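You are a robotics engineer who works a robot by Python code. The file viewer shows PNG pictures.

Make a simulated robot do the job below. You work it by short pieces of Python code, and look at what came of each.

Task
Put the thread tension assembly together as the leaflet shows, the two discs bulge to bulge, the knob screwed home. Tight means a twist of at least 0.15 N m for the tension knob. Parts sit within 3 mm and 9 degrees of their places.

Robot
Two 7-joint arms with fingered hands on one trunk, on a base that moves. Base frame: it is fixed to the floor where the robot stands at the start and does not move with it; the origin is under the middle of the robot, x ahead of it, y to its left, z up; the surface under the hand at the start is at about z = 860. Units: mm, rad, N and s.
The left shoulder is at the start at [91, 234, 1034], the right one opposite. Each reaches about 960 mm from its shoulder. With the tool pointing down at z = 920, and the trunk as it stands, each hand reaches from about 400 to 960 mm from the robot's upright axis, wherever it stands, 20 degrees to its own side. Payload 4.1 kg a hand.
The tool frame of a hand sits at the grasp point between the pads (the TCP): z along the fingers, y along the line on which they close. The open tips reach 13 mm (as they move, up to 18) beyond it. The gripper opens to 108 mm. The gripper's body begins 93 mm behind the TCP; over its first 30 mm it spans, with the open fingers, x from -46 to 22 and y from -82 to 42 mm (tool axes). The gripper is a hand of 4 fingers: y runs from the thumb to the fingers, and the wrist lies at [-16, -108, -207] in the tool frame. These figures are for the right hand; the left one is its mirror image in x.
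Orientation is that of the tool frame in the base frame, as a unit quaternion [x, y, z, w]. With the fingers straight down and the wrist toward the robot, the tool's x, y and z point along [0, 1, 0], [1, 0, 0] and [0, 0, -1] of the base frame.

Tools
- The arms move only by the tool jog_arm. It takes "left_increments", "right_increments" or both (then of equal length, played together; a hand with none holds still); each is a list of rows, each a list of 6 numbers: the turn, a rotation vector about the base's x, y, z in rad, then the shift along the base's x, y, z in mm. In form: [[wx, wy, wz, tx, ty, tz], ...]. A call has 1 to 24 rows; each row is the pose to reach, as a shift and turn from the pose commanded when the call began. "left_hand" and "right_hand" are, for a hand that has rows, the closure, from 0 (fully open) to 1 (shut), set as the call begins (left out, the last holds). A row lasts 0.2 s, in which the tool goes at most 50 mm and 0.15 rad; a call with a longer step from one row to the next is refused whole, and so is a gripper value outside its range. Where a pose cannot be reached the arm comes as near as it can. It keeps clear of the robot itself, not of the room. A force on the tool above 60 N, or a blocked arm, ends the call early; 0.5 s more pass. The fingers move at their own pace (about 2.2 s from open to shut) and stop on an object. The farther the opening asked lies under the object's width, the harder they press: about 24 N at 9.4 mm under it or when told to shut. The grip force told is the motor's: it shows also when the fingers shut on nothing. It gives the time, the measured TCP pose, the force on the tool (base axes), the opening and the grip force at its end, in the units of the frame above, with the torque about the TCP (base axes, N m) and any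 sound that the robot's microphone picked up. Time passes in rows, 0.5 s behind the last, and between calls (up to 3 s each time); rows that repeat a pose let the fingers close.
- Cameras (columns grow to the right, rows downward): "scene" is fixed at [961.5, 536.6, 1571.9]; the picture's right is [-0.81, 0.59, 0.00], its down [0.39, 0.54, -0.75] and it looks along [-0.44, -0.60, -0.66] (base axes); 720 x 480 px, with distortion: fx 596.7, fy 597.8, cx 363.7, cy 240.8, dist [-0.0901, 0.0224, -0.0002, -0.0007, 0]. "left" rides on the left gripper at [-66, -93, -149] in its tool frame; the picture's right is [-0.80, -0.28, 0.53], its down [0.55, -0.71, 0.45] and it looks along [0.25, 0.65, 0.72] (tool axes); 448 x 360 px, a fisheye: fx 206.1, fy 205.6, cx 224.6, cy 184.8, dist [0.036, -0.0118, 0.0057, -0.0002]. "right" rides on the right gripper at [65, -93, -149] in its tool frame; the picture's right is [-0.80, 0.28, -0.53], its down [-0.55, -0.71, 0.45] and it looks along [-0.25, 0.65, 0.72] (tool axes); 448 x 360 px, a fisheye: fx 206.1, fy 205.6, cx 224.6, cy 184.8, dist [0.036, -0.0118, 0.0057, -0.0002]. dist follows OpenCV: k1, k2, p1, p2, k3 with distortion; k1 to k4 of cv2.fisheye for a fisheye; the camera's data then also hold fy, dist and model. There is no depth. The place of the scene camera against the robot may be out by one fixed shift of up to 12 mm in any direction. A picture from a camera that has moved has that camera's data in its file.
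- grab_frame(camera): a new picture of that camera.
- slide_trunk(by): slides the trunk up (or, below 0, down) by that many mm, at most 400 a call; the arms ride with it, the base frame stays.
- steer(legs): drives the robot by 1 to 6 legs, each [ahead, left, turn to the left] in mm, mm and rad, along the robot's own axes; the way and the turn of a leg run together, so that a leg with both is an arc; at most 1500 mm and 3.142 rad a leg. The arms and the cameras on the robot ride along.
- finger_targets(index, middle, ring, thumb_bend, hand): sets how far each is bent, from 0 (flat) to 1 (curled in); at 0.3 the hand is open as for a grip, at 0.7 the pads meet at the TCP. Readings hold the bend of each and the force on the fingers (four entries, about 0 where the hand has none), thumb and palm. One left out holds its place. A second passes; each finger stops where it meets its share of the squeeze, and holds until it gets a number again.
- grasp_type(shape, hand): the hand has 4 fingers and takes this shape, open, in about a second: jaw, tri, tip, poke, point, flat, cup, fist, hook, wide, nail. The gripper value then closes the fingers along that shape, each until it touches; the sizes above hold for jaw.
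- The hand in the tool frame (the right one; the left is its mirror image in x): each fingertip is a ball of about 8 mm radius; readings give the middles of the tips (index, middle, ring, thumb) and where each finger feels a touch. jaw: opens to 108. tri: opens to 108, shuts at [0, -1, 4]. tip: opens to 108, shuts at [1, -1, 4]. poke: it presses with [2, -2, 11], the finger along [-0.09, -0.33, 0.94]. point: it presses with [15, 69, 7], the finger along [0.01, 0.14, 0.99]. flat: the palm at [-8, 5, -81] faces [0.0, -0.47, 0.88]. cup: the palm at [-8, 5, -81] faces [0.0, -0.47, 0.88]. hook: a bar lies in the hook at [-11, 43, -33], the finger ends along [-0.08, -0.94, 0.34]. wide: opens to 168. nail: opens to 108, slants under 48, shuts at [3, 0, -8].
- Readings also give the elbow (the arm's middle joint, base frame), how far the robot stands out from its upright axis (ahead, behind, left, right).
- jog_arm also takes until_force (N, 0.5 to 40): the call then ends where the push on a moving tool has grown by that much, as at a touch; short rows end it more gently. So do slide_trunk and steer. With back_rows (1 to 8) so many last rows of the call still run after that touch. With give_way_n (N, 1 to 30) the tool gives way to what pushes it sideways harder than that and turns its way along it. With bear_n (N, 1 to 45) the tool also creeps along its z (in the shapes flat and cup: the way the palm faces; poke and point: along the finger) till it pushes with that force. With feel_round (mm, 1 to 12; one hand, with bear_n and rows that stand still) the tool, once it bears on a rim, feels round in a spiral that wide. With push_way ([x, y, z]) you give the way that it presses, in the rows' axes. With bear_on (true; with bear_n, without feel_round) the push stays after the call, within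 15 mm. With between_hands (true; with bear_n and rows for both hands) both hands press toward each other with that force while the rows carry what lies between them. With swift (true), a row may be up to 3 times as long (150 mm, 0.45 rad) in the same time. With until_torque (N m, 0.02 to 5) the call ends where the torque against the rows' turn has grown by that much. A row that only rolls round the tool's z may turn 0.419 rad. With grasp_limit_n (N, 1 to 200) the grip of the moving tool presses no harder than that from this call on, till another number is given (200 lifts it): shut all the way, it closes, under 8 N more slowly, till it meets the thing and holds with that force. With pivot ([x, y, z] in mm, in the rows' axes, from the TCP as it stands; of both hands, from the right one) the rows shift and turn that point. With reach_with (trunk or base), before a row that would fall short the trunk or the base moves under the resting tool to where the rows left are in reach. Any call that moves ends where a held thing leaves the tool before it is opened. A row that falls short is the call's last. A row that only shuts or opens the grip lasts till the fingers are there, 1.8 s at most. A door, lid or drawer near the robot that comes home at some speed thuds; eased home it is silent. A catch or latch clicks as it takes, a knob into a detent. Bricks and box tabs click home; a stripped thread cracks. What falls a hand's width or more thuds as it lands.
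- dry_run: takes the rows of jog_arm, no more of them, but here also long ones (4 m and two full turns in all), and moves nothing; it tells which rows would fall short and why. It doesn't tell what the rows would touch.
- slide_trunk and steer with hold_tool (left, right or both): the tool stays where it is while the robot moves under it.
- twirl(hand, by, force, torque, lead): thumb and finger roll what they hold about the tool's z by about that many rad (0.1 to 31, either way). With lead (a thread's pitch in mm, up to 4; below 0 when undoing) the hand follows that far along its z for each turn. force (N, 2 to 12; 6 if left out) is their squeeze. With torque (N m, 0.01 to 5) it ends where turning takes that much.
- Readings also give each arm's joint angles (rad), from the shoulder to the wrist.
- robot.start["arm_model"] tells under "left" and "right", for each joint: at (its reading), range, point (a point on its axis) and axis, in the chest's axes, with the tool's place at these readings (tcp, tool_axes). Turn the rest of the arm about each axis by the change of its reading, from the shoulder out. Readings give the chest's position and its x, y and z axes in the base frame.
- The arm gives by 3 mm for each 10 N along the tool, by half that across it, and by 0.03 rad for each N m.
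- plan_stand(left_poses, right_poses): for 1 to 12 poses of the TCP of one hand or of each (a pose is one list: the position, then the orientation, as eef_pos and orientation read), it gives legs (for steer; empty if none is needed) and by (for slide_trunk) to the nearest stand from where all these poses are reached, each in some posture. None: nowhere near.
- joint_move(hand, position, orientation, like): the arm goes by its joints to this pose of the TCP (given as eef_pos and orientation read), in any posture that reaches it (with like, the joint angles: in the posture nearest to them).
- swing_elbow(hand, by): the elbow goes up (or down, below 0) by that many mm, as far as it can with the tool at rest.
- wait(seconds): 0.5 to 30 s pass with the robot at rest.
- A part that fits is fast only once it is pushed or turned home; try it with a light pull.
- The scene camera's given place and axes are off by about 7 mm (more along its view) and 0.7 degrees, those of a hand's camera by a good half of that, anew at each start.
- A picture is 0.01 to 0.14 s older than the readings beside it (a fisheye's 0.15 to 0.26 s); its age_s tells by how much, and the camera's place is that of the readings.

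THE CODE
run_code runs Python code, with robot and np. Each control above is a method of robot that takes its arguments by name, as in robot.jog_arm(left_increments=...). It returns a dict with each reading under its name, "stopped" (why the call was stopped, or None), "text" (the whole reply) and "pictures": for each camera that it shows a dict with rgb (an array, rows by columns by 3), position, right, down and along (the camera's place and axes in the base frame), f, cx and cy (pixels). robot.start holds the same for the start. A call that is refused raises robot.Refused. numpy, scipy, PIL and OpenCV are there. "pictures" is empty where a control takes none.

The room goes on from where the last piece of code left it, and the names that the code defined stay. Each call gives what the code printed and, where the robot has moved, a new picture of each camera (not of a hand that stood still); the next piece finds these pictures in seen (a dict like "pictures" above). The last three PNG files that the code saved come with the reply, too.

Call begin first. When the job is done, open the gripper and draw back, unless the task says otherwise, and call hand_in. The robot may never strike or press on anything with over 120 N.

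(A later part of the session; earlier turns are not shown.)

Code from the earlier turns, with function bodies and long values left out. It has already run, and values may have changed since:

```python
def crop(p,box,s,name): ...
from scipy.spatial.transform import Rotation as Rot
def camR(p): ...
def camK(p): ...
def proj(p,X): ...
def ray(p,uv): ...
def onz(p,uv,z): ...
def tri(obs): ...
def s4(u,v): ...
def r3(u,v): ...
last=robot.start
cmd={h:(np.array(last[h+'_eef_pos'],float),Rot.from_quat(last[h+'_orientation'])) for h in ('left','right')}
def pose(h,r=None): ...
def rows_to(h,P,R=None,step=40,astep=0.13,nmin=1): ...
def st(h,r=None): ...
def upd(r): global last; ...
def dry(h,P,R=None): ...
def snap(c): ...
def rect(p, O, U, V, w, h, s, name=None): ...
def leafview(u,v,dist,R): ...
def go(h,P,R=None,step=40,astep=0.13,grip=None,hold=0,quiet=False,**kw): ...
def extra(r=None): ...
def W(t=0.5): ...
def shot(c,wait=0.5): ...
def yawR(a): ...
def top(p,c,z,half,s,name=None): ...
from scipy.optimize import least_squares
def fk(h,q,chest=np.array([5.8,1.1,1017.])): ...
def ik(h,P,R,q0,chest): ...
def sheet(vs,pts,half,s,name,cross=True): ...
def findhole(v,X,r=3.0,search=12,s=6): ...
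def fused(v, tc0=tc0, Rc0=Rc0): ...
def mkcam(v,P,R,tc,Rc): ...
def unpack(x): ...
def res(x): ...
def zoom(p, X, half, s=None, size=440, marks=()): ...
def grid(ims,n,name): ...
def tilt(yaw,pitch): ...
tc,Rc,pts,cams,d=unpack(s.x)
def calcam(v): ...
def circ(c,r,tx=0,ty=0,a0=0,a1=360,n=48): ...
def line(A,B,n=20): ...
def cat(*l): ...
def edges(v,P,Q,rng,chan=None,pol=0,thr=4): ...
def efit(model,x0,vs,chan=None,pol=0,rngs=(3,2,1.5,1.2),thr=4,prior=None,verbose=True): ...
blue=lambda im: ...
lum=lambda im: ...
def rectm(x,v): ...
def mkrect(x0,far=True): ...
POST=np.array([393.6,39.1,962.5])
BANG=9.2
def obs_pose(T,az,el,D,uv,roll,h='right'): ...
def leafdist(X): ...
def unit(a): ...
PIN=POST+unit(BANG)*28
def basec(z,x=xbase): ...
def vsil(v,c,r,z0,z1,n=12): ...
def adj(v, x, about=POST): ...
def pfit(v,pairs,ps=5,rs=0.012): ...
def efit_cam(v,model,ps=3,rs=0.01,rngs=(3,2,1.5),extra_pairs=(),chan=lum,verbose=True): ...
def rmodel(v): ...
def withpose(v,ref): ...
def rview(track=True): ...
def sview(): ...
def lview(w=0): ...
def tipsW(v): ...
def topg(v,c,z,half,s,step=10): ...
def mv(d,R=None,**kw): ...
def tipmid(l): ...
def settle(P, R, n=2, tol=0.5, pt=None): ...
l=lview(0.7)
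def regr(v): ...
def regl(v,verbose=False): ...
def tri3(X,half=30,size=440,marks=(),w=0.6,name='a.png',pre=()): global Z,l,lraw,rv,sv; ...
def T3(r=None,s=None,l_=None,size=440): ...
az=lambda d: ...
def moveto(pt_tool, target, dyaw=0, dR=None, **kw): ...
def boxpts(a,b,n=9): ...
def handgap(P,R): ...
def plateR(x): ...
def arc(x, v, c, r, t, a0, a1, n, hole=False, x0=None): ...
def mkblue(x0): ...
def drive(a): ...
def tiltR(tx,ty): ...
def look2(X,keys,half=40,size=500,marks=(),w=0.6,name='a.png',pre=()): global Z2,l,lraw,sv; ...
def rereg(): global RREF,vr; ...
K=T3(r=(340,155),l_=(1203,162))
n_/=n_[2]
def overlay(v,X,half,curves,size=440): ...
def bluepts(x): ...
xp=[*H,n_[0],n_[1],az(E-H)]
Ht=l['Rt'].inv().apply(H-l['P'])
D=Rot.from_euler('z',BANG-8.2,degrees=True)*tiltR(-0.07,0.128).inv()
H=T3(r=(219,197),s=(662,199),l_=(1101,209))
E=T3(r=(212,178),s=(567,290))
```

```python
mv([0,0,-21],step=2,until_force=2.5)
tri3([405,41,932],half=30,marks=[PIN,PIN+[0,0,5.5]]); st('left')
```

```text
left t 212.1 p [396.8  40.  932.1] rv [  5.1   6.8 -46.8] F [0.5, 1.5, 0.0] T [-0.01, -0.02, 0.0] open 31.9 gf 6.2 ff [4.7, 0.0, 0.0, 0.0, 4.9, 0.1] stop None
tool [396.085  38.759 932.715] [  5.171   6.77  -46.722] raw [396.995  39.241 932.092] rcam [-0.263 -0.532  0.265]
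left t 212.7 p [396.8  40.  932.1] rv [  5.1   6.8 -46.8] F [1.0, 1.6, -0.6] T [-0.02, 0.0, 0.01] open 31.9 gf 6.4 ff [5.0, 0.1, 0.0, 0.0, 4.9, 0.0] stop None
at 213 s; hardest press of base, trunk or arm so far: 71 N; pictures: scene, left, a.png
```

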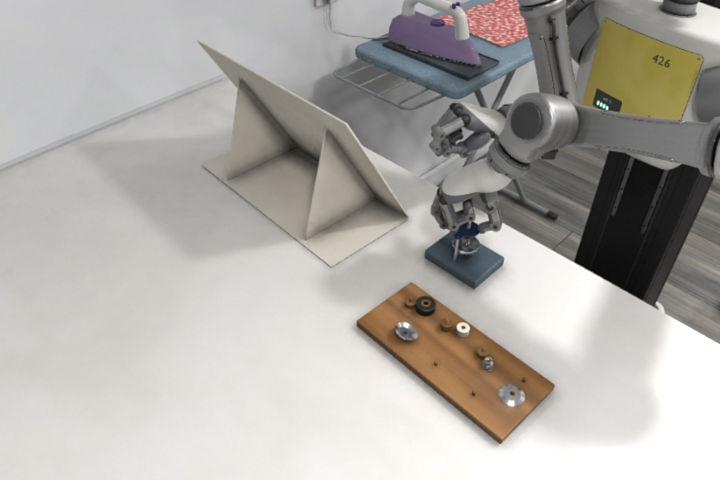

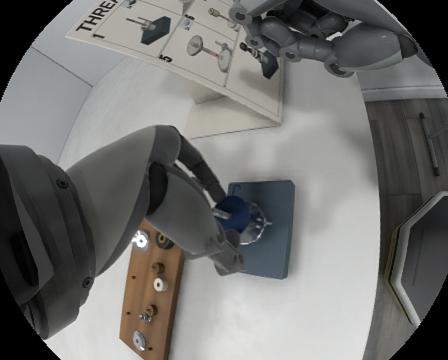

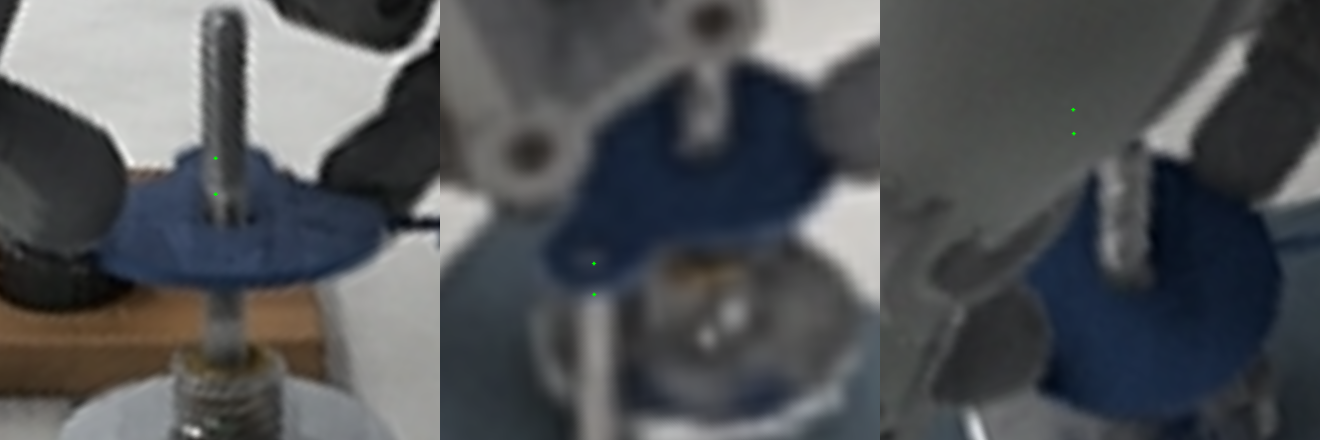

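```python
mv([0.15,0.55,-1.5],Rot.from_euler('z',0.9,degrees=True)*cmd['left'][1],hold=1,quiet=True)
tri3([405,41,932],half=30,marks=[PIN,PIN+[0,0,4]]); pre=[z[0] for z in Z]; st('left')
mv([0,0,-9],step=0.6,until_force=1.8)
tri3([405,41,926],half=30,marks=[PIN],pre=pre); st('left')
```

```text
tool [395.936  38.971 931.566] [  5.047   6.809 -46.237] raw [397.284  39.148 930.994] rcam [-0.404 -0.68   0.285]
left t 213.8 p [397.6  39.2 931.4] rv [  5.    6.8 -46.3] F [-0.9, -0.4, -0.4] T [0.0, 0.01, 0.0] open 31.9 gf 6.1 ff [4.7, 0.0, 0.0, 0.0, 4.7, 0.1] stop None
left t 217.2 p [396.9  40.3 922.4] rv [  5.    6.8 -46.3] F [0.4, -0.4, -0.1] T [0.01, 0.0, -0.02] open 31.9 gf 5.8 ff [4.7, 0.0, 0.0, 0.0, 4.8, 0.0] stop None
tool [397.28   40.    921.819] [  4.995   6.748 -46.165] raw [396.853  40.28  921.724] rcam [-0.134 -0.     0.109]
left t 217.8 p [396.9  40.3 922.4] rv [  5.    6.8 -46.3] F [-0.6, 0.6, 0.5] T [0.0, 0.02, -0.04] open 31.9 gf 5.9 ff [4.8, 0.1, 0.0, 0.0, 4.7, 0.0] stop None
at 218 s; hardest press of base, trunk or arm so far: 71 N; pictures: scene, left, a.png
```

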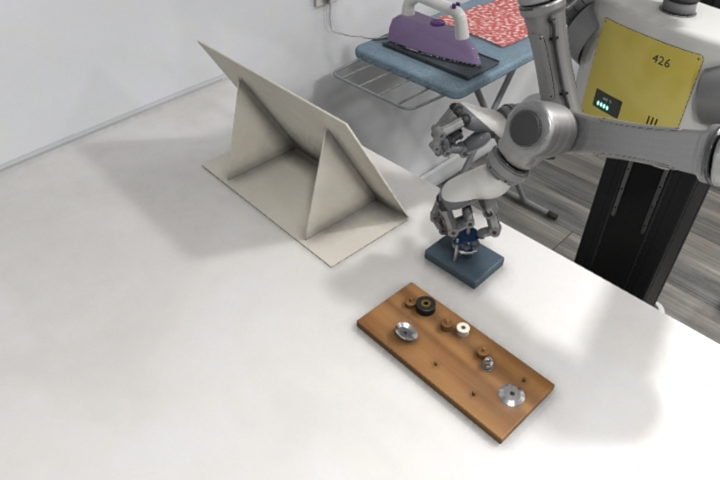

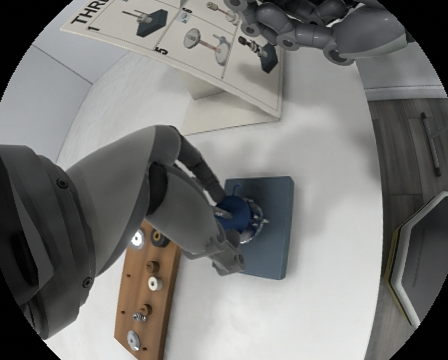

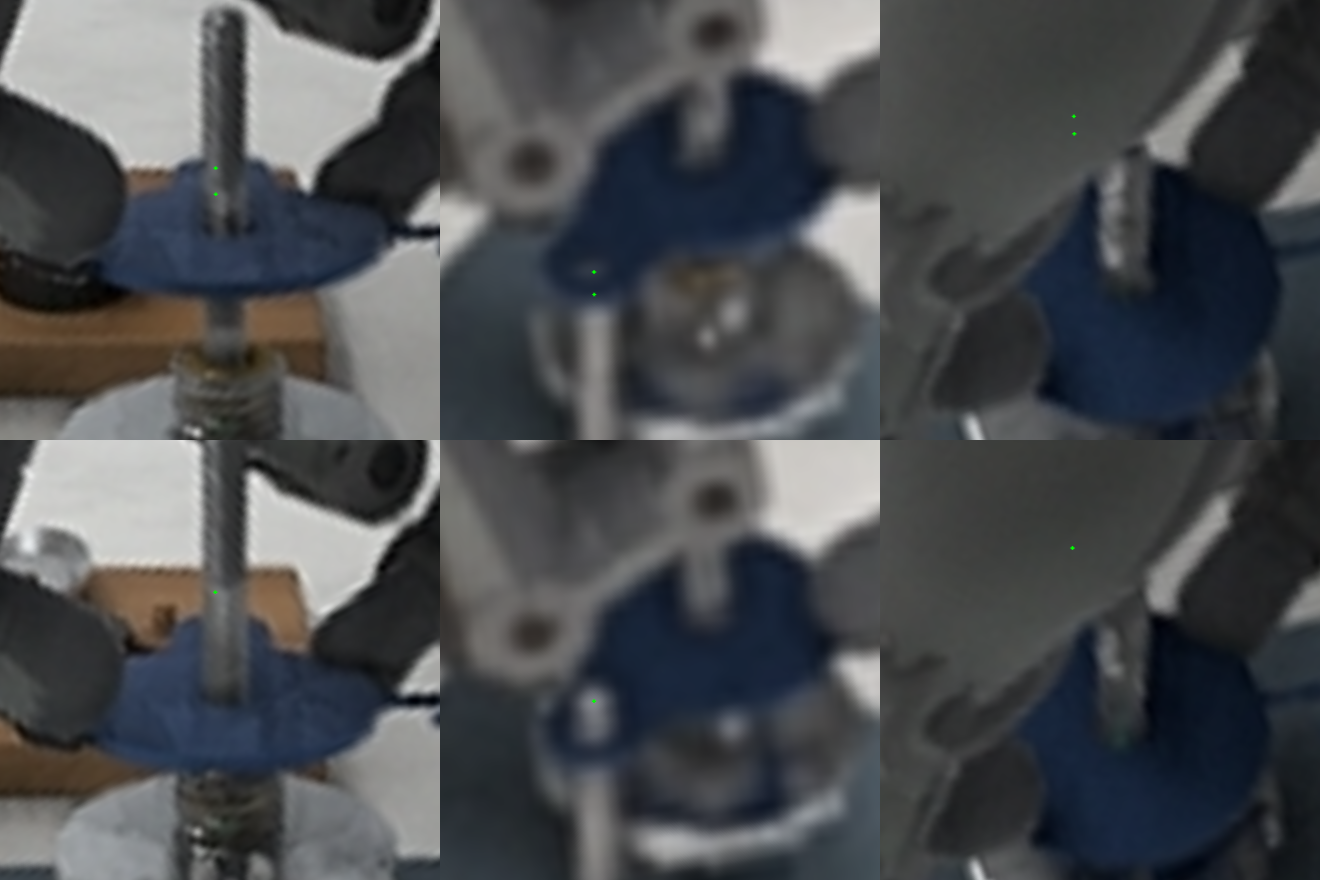

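```python
mv([0,0,-9],step=0.6,until_force=1.8)
tri3([400,40,922],half=36); pre=[z[0] for z in Z]
mv([0,0,0.3],grip=0.565,hold=8)
tri3([400,40,922],half=36,pre=pre); print(tipsW(l))
```

```text
left t 221.4 p [396.3  40.4 915.1] rv [  5.    6.8 -46.3] F [-0.1, 0.1, -0.8] T [0.01, 0.01, -0.02] open 32.4 gf 5.7 ff [4.9, 0.1, 0.0, 0.0, 4.9, 0.2] stop stopped in row 15 (left hand): the force on the tool changed by as much as was asked; the commanded pose now lies on the row's line, as far along as the tool got
tool [396.606  39.777 915.406] [  4.985   6.745 -46.204] raw [397.15   40.278 915.186] rcam [-0.1   -0.038  0.056]
left t 224.7 p [397.4  40.8 915.3] rv [  5.    6.8 -46.3] F [-0.4, -0.3, -0.6] T [-0.03, -0.01, -0.01] open 47.5 gf 0.1 ff [0.1, 0.1, 0.0, 0.1, 0.0, 0.0] stop None
tool [397.001  40.427 915.347] [  4.99    6.901 -46.141] raw [397.463  40.427 915.05 ] rcam [-0.161  0.094  0.187]
[[418.294  17.958 918.523]
 [377.043  63.501 928.417]]
at 225 s; hardest press of base, trunk or arm so far: 71 N; pictures: scene, left, a.png
```

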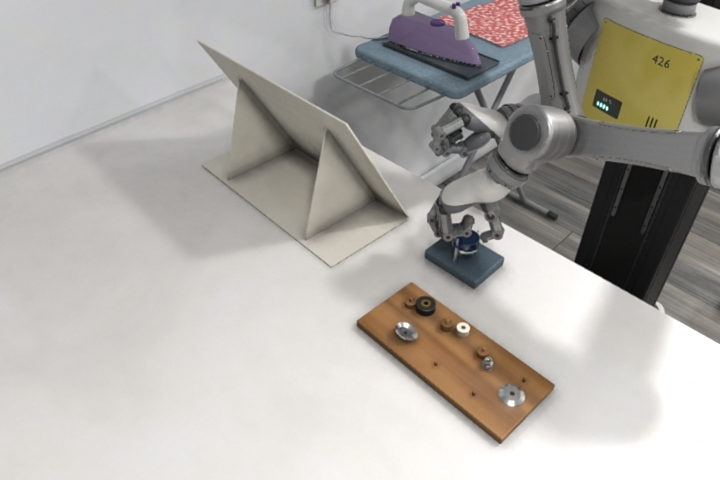

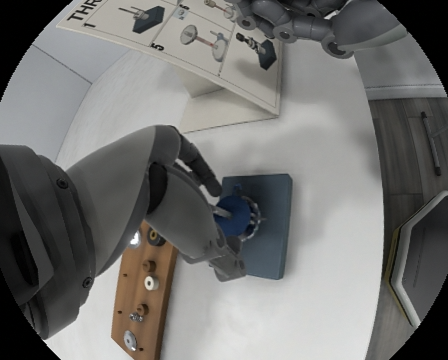

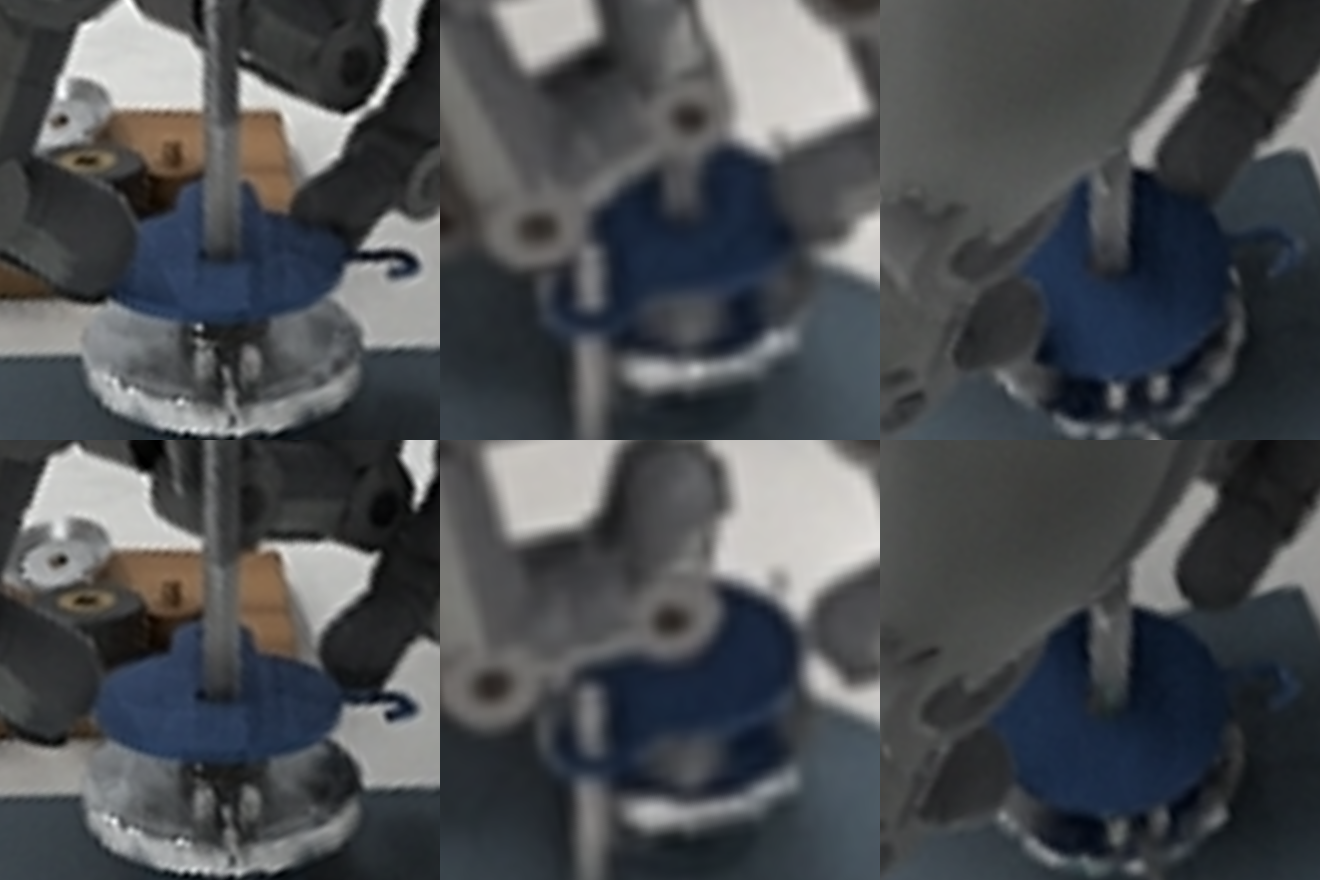

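```python
mv([0,0,20],step=4,quiet=True); mv([0,0,55],step=12,quiet=True)
tri3([400,40,925],half=40); pre=[z[0] for z in Z]; grid(pre,3,'b.png')
DA=np.array([531.86,284.3,874.5])
go('left',[480,200,1000],yawR(-60),quiet=True)
go('left',DA+[0,0,30],yawR(-60),grip=0.58,hold=3)
look2(DA,['discA','white'],marks=[pts['discA']])
moveto([-0.3,-0.5,0],DA+[0,0,10],step=8,hold=1)
look2(DA,['discA','white'],marks=[pts['discA']]); print(l['Rt'].inv().apply(DA-l['P']))
```

```text
tool [399.092  39.947 983.4  ] [  5.737   6.587 -46.017] raw [397.736  39.831 988.244] rcam [-0.026 -0.093  0.014]
!! off by 4.0
left t 232.4 p [533.9 284.7 904.5] rv [ -0.1  -0.1 -59.9] F [0.3, 0.2, -0.1] T [0.0, -0.02, 0.01] open 45.9 gf 0.1 ff [0.0, 0.1, 0.0, 0.0, 0.1, 0.0] stop None
   discA [ 1.23 -0.66  0.  ] 0.24
   white [ 0.87 -0.36  0.  ] 0.6
tool [533.116 284.002 904.588] raw [533.727 283.992 904.868] tips [[0.0, 29.5, -8.1], [1.2, -31.0, -9.2]] 
 [[547.891 258.482 912.727]
 [518.634 311.452 913.746]] open 45.9 F [0.5, 0.4, 0.4] [0.0, 0.0, 0.0, 0.1, 0.0, 0.1]
move [ -0.746   0.015 -20.088]
left t 234.0 p [531.9 284.1 885.2] rv [ -0.1  -0.1 -59.9] F [0.5, 0.2, 0.3] T [0.0, -0.01, 0.03] open 45.9 gf 0.0 ff [0.0, 0.0, 0.0, 0.0, 0.1, 0.0] stop None
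   discA [0.36 0.2  0.  ] 0.49
   white [ 0.82 -0.37  0.  ] 0.59
tool [531.94  283.504 884.117] raw [532.232 283.734 884.391] tips [[0.0, 29.5, -8.1], [1.2, -31.0, -9.2]] 
 [[546.726 257.983 892.235]
 [517.446 310.94  893.297]] open 45.9 F [0.7, 0.4, -0.3] [0.0, 0.0, 0.1, 0.0, 0.2, 0.1]
[ 0.337 -0.734  9.616]
at 235 s; hardest press of base, trunk or arm so far: 71 N; pictures: scene, left, b.png, a.png
```

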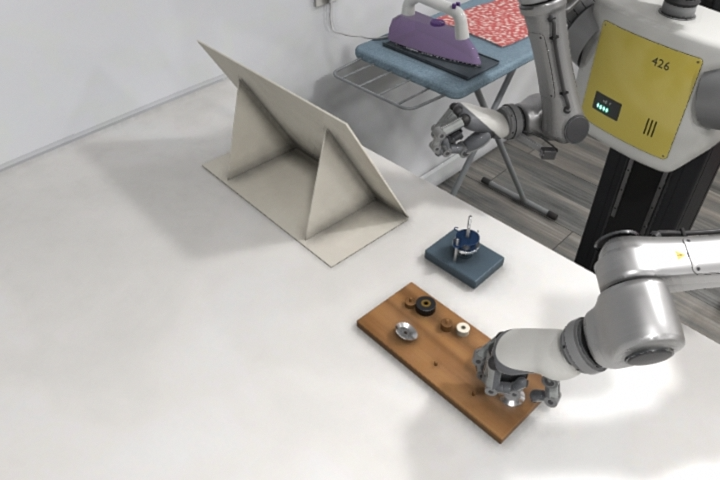

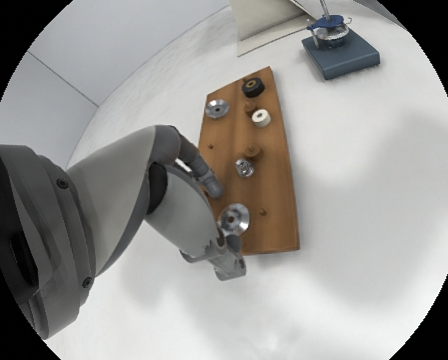

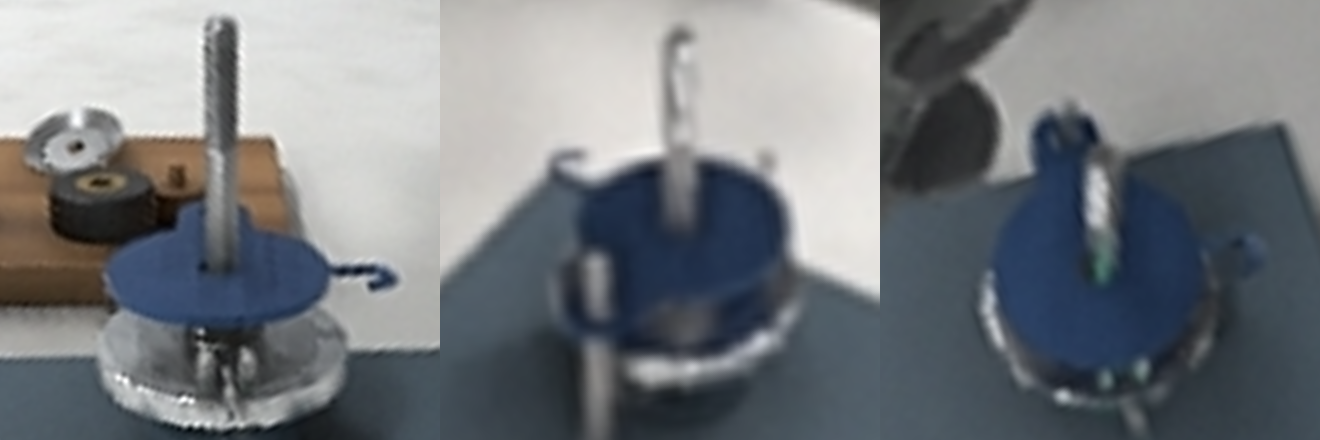

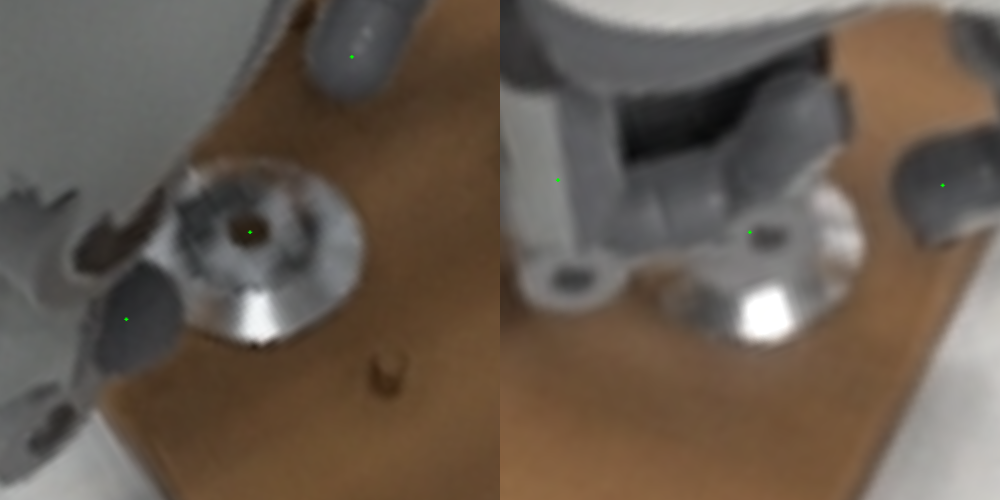

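```python
moveto([-0.2,-0.6,0],DA+[0,0,4.5],step=3,hold=1,quiet=True)
mv([0,0,0],hold=6,bear_n=3); look2(DA,['discA','white'],marks=[pts['discA']]); pre=[z[0] for z in Z2]
mv([0,0,0],grip=1.0,hold=10,bear_n=3,grasp_limit_n=5); extra()
look2(DA,['white'],marks=[pts['discA']],pre=pre)
```

```text
move [ 0.394  0.377 -5.116]
left t 237.1 p [531.8 283.2 875.3] rv [ -0.2  -0.2 -59.9] F [-0.2, 0.4, 3.2] T [-0.04, -0.03, -0.03] open 46.3 gf 0.1 ff [3.0, 0.0, 0.0, 0.0, 0.0, 0.0] stop None
   discA [ 0.03 -0.05  0.  ] 0.83
   white [ 0.35 -0.34  0.  ] 0.58
tool [531.471 283.431 874.822] raw [531.529 283.387 874.909] tips [[-1.9, 29.8, -7.5], [1.7, -31.4, -8.5]] 
 [[544.732 256.716 882.459]
 [517.191 311.492 883.178]] open 46.3 F [-0.5, 1.1, 3.2] [3.1, 0.1, 0.0, 0.2, 0.1, 0.1]
left t 241.1 p [532.  283.2 875.7] rv [ -0.1  -0.1 -59.9] F [0.9, 1.2, 3.9] T [-0.06, -0.04, 0.03] open 27.2 gf 5.4 ff [8.7, 0.1, 0.0, 0.0, 5.6, 0.0] stop None
left joints allow a turn about the tool's z of: [1.047, -3.491]
hardest press of base, trunk or arm so far: 71 N
stops so far: 1
   white [ 0.16 -0.05  0.  ] 0.61
tool [531.604 283.194 874.991] raw [531.715 283.211 875.039] tips [[-2.8, 21.0, -7.3], [-0.3, -22.0, -9.1]] 
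 [[539.706 263.641 882.352]
 [520.302 302.101 884.028]] open 27.2 F [0.0, 0.6, 4.3] [8.7, 0.1, 0.0, 0.0, 5.6, 0.0]
at 242 s; hardest press of base, trunk or arm so far: 71 N; pictures: scene, left, a.png
```

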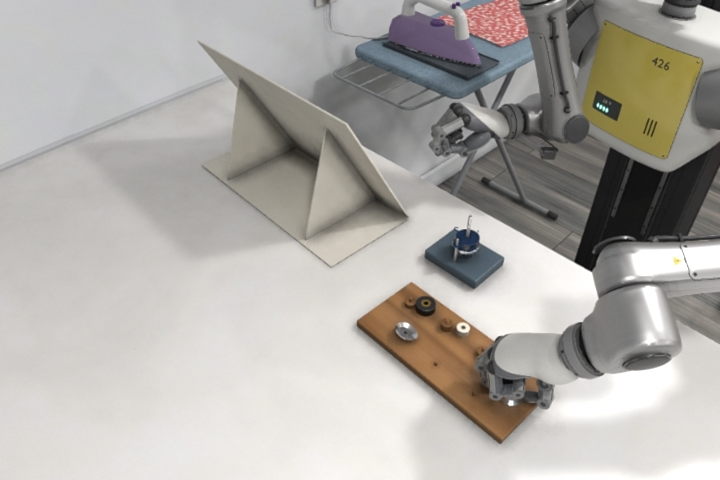

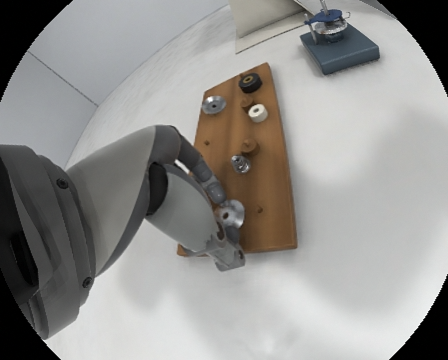

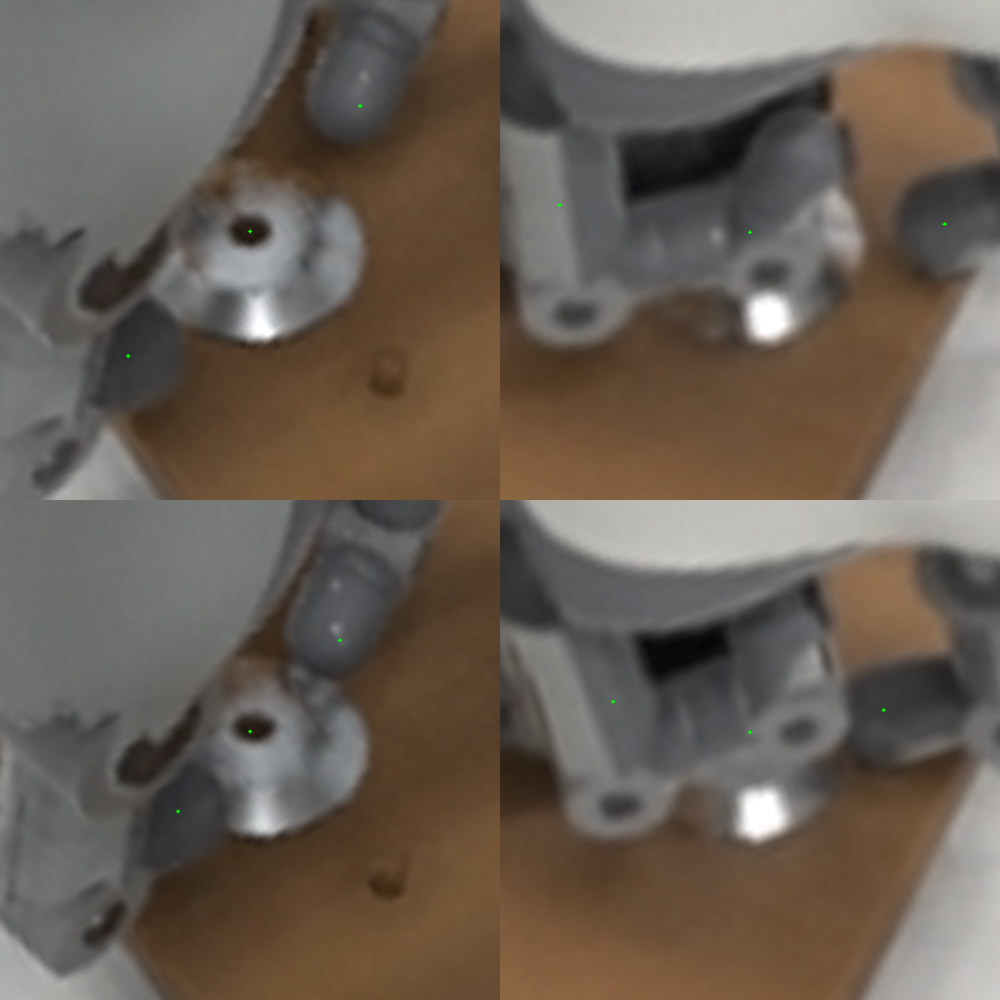

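```python
mv([0,0,24],step=4)
look2(DA+[0,0,22],['white'])
```

```text
left t 243.4 p [530.9 283.9 899.2] rv [ -0.1  -0.1 -59.9] F [-0.4, -0.8, 0.4] T [0.03, -0.01, 0.04] open 26.6 gf 2.7 ff [3.0, 0.1, 0.0, 0.0, 3.1, 0.0] stop None
   white [ 0.21 -0.42  0.  ] 0.58
tool [531.484 284.276 898.413] raw [531.567 284.123 898.6  ] tips [[-1.2, 20.4, -8.5], [-0.3, -22.9, -8.0]] 
 [[540.68  266.039 906.94 ]
 [519.742 303.951 906.385]] open 26.6 F [-0.4, -0.4, 0.0] [3.0, 0.1, 0.0, 0.0, 3.0, 0.0]
at 244 s; hardest press of base, trunk or arm so far: 71 N; pictures: scene, left, a.png
```

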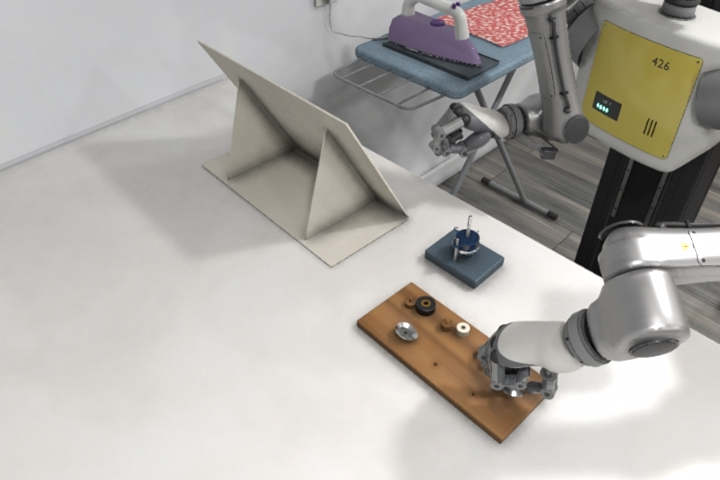

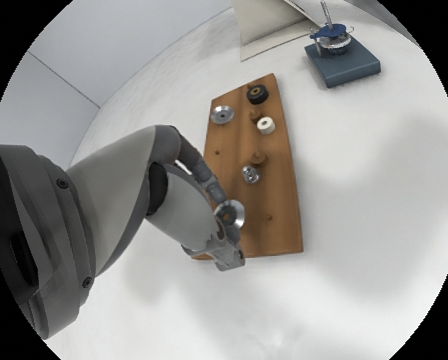

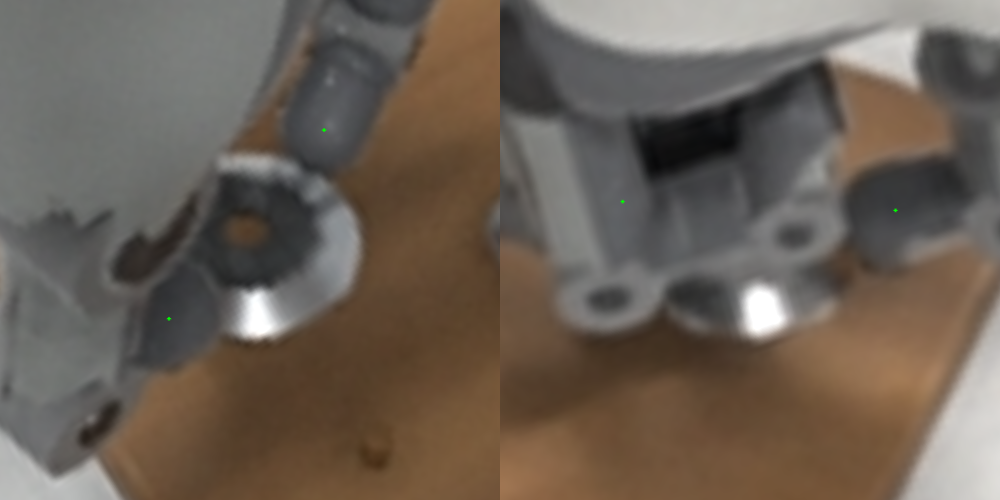

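```python
go('left',[520,260,985],step=12,quiet=True)
go('left',[394,39,978],yawR(-55),step=15,hold=2)
tri3([394,39,972],half=32,marks=[POST]); print(tipsW(l),l['tips'])
```

```text
left t 250.7 p [395.2  40.2 975.7] rv [  0.    0.3 -54.7] F [-0.1, -0.5, 0.2] T [0.01, 0.01, -0.01] open 28.2 gf 3.1 ff [3.2, 0.1, 0.0, 0.1, 3.2, 0.1] stop None
tool [395.3    39.934 976.038] [ -0.029   0.279 -54.694] raw [395.245  40.164 975.804] rcam [0.013 0.038 0.05 ]
[[406.87   20.518 984.054]
 [382.927  57.965 984.824]] [[ -1.8  22.5  -8.1]
 [  8.6  -3.9 -58.5]
 [ 26.9  -6.6 -66.7]
 [  0.3 -21.9  -8.7]]
at 251 s; hardest press of base, trunk or arm so far: 71 N; pictures: scene, left, a.png
```

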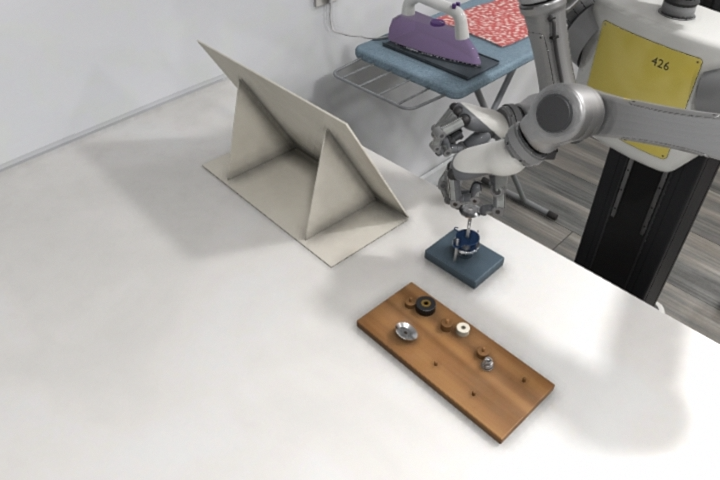

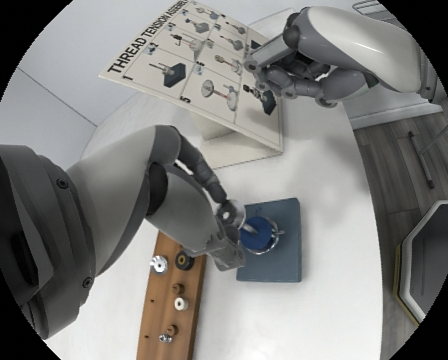

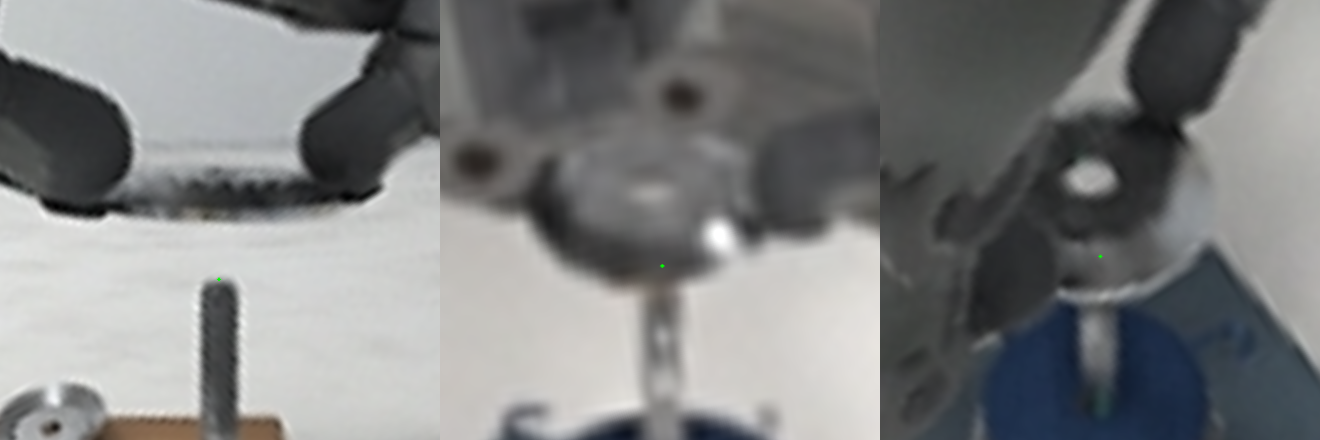

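```python
H=T3(s=(651,190),l_=(1090,177))
H=T3(r=(218,170),s=(651,190),l_=(1090,177))
Ht=l['Rt'].inv().apply(H-l['P']); print(Ht)
moveto(Ht,POST+[0,0,6],step=2,hold=1,until_force=2)
tri3([393.6,39.1,966],half=26,marks=[POST,POST+[0,0,6]])
```

```text
[396.536  39.434 979.152] [[-0.07, -0.03], [0.03, 0.09]]
[396.531  39.448 979.068] [[0.11, -0.06], [-0.07, 0.02], [0.07, 0.14]]
[ 0.715  1.096 -3.036]
move [-2.931 -0.348 -9.768]
left t 252.8 p [391.5  40.3 967.5] rv [  0.    0.3 -54.7] F [0.3, 0.3, -0.4] T [0.04, -0.01, 0.0] open 26.4 gf 3.3 ff [3.0, 0.0, 0.1, 0.0, 3.1, 0.1] stop None
tool [391.476  39.992 966.575] [  0.045   0.28  -54.619] raw [391.702  39.945 966.324] rcam [-0.063  0.161  0.057]
at 253 s; hardest press of base, trunk or arm so far: 71 N; pictures: scene, left, a.png
```

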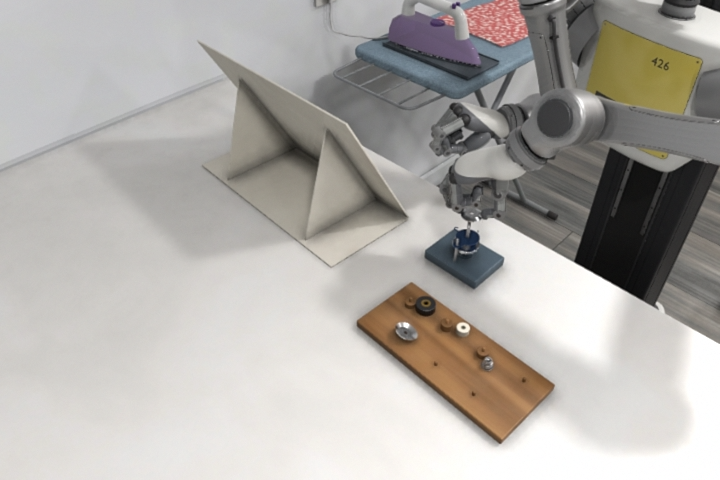

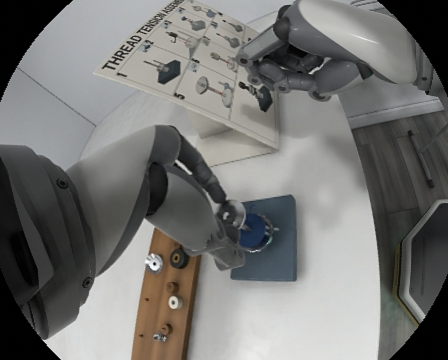

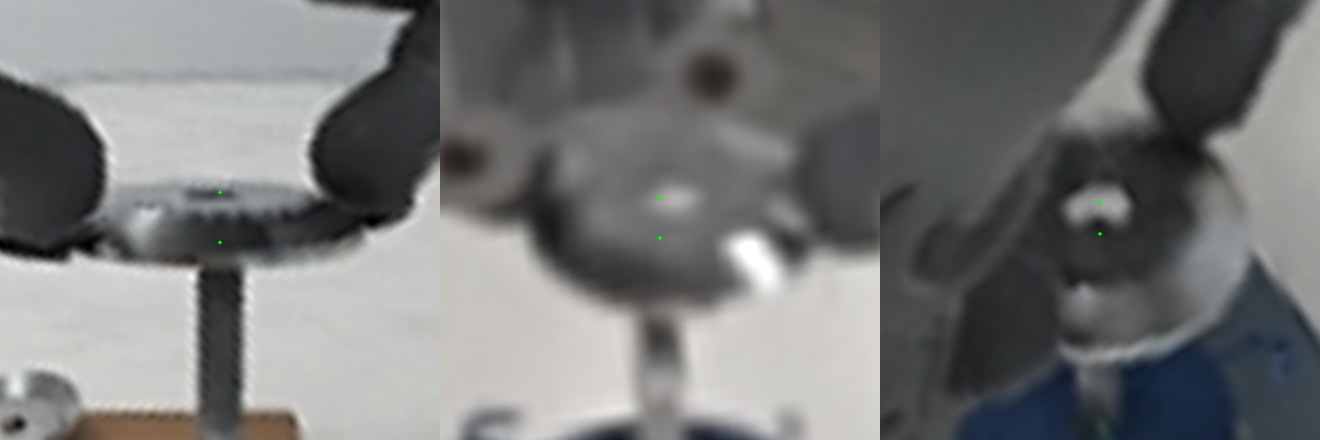

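```python
H=T3(r=(210,194),s=(668,198),l_=(1097,208))
mv([POST[0]-H[0],POST[1]-H[1],-1],hold=1,quiet=True)
tri3([393.6,39.1,966],half=26,marks=[POST,POST+[0,0,5]]); pre=[z[0] for z in Z]
mv([0,0,-10],step=0.6,until_force=1.5)
tri3([393.6,39.1,960],half=26,marks=[POST],pre=pre); st('left')
```

```text
[392.943  39.895 969.211] [[0.29, 0.08], [0.01, 0.02], [-0.02, 0.23]]
tool [391.539  38.706 965.729] [  0.033   0.209 -54.767] raw [392.017  39.154 965.408] rcam [-0.001  0.335  0.036]
left t 256.9 p [391.8  39.5 961.4] rv [  0.    0.3 -54.7] F [0.3, -0.8, 1.6] T [-0.02, 0.0, 0.02] open 26.3 gf 2.5 ff [3.7, 0.0, 0.0, 0.0, 3.1, 0.0] stop stopped in row 9 (left hand): the force on the tool changed by as much as was asked; the commanded pose now lies on the row's line, as far along as the tool got
tool [390.947  38.581 961.14 ] [  0.069   0.277 -54.721] raw [391.89   38.392 960.992] rcam [ 0.141  0.112 -0.072]
left t 257.5 p [391.8  39.5 961.4] rv [  0.    0.3 -54.7] F [0.2, -0.3, 1.8] T [0.03, -0.01, 0.04] open 26.3 gf 2.8 ff [3.7, 0.1, 0.1, 0.0, 3.1, 0.0] stop None
at 258 s; hardest press of base, trunk or arm so far: 71 N; pictures: scene, left, a.png
```

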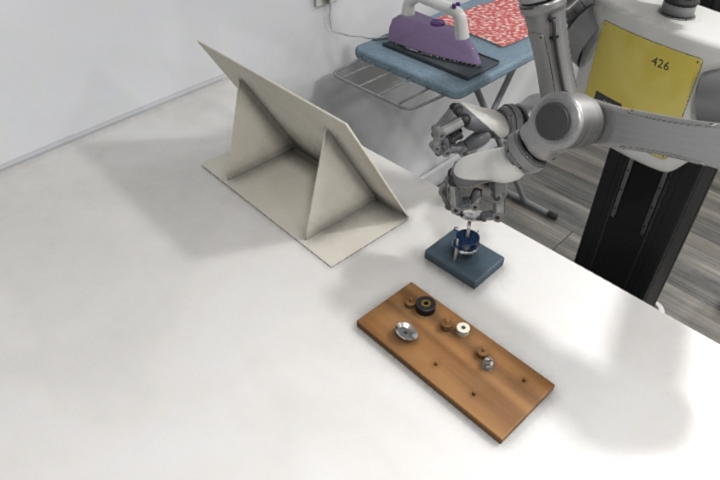

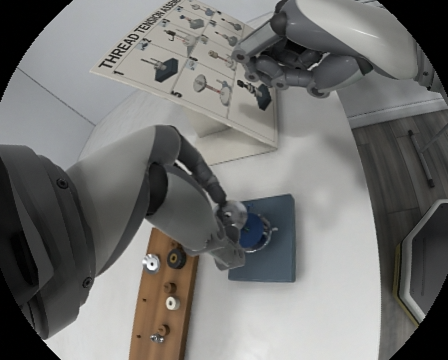

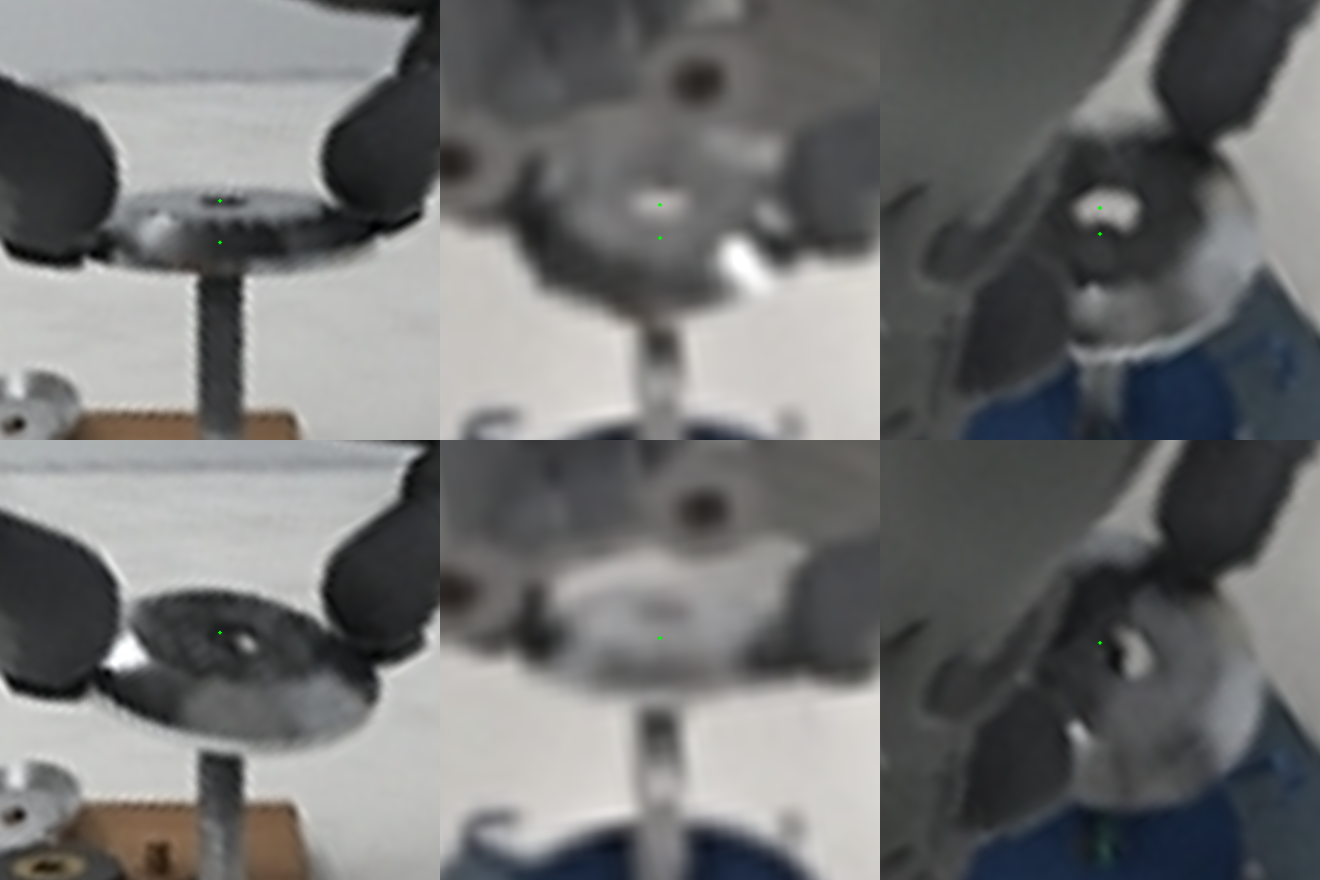

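```python
mv([0,0,4],step=1,hold=1)
tri3([393.6,39.1,965],half=26,marks=[POST,POST+[0,0,5]]); st('left')
```

```text
left t 258.7 p [393.2  38.8 963.4] rv [  0.    0.3 -54.7] F [-0.6, 0.0, -0.2] T [0.0, 0.0, 0.01] open 26.4 gf 2.8 ff [3.0, 0.0, 0.1, 0.1, 3.1, 0.0] stop None
tool [393.28   38.406 964.116] [  0.022   0.161 -54.649] raw [393.314  38.492 963.609] rcam [0.05  0.168 0.048]
left t 259.3 p [393.1  38.8 963.2] rv [  0.    0.3 -54.7] F [0.6, -1.2, 1.0] T [0.0, 0.0, 0.02] open 26.4 gf 3.0 ff [3.0, 0.1, 0.1, 0.1, 3.1, 0.0] stop None
at 259 s; hardest press of base, trunk or arm so far: 71 N; pictures: scene, left, a.png
```

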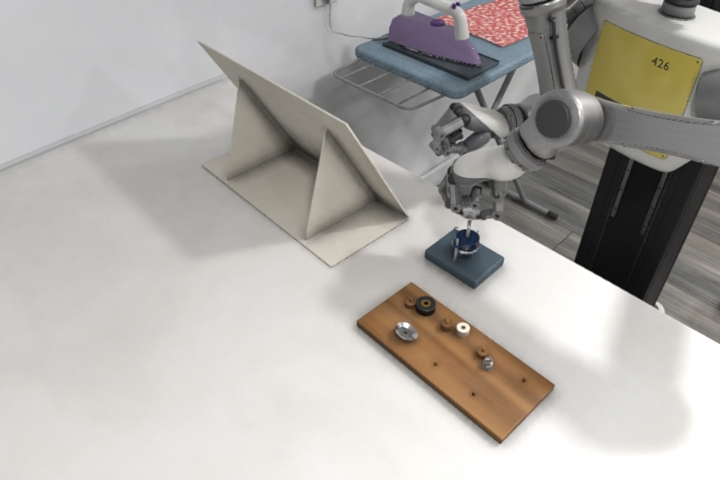

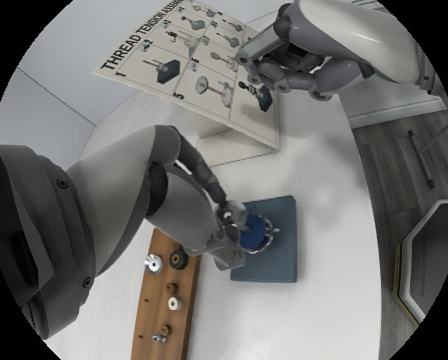

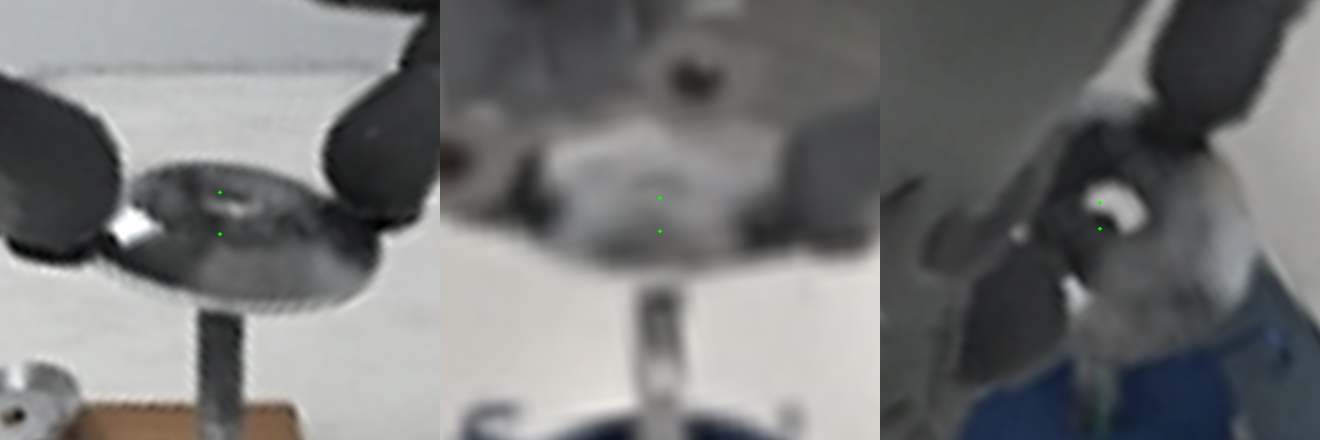

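```python
def rimfit(x0,r,clicks,hole=None,hz=4.3,size=440):
    vs=(rv,sv,l)
    def f(x):
        P,_=circ(x[:3],r,x[3],x[4],n=360); out=[]
        for i,cl in enumerate(clicks):
            u=proj(vs[i],P)
            for c in cl:
                q=Z[i][1](c[0]-i*size,c[1]); j=np.argmin(np.linalg.norm(u-q,axis=1)); t=u[(j+1)%360]-u[j-1]; t/=np.linalg.norm(t)
                out.append((q-u[j])@[-t[1],t[0]])
        if hole:
            Hh=x[:3]+tiltR(x[3],x[4]).apply([0,0,hz])
            for i,c in enumerate(hole):
                if c: out+=list(2*(proj(vs[i],Hh)[0]-Z[i][1](c[0]-i*size,c[1])))
        return np.array(out)
    s=least_squares(f,x0,loss='soft_l1',f_scale=.5,diff_step=None); x=s.x
    print('rim',x,'tilt',np.degrees(np.arctan(np.hypot(x[3],x[4]))).round(1),'low az',az(x[3:5]).round(),s.fun.round(1))
    return x,x[:3]+tiltR(x[3],x[4]).apply([0,0,hz])
xd,H=rimfit(np.array([394,38,963,-.25,-.17]),18.1,[[(105,252),(150,283),(200,302),(270,310),(330,304),(365,285),(381,250)],[(620,271),(660,273),(720,268)],[(1220,160),(1250,205),(1256,250),(1235,300),(1190,340),(1130,358)]],hole=[(232,203),None,(1115,209)])
print(H)
Ht=l['Rt'].inv().apply(H-l['P'])
mv([0,0,6],quiet=True); cmd_shift=np.array([0,0,6.]); l['P']=l['P']+cmd_shift
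moveto(Ht,POST+[0,0,8],dR=tiltR(xd[3],xd[4]).inv(),astep=0.04,hold=1)
tri3([393.6,39.1,967],half=26,marks=[POST,POST+[0,0,8]]); print(last['left_joint angles'])
```

```text
rim [393.861  37.897 963.57   -0.274  -0.202] tilt 18.8 low az 216.0 [-0.7 -0.2  0.1 -0.   0.  -0.3  0.3 -0.4 -0.4 -0.4  0.   0.7  0.7 -0.4 -0.9 -0.7  1.5 -0.4 -0.2 -1.1]
[392.745  37.075 967.641]
move [-0.112  1.313 -2.546]
left t 262.0 p [391.2  40.8 967.8] rv [-17.5   9.1 -54.3] F [0.3, -1.0, 0.1] T [-0.01, 0.02, 0.02] open 26.4 gf 2.8 ff [3.0, 0.0, 0.0, 0.1, 3.0, 0.0] stop None
tool [391.102  39.722 968.895] [-17.461   8.881 -54.419] raw [391.243  40.527 968.531] rcam [0.004 0.187 0.043]
[1.599, 1.042, -1.365, 1.95, 1.895, -0.782, 0.328]
at 263 s; hardest press of base, trunk or arm so far: 71 N; pictures: scene, left, a.png
```

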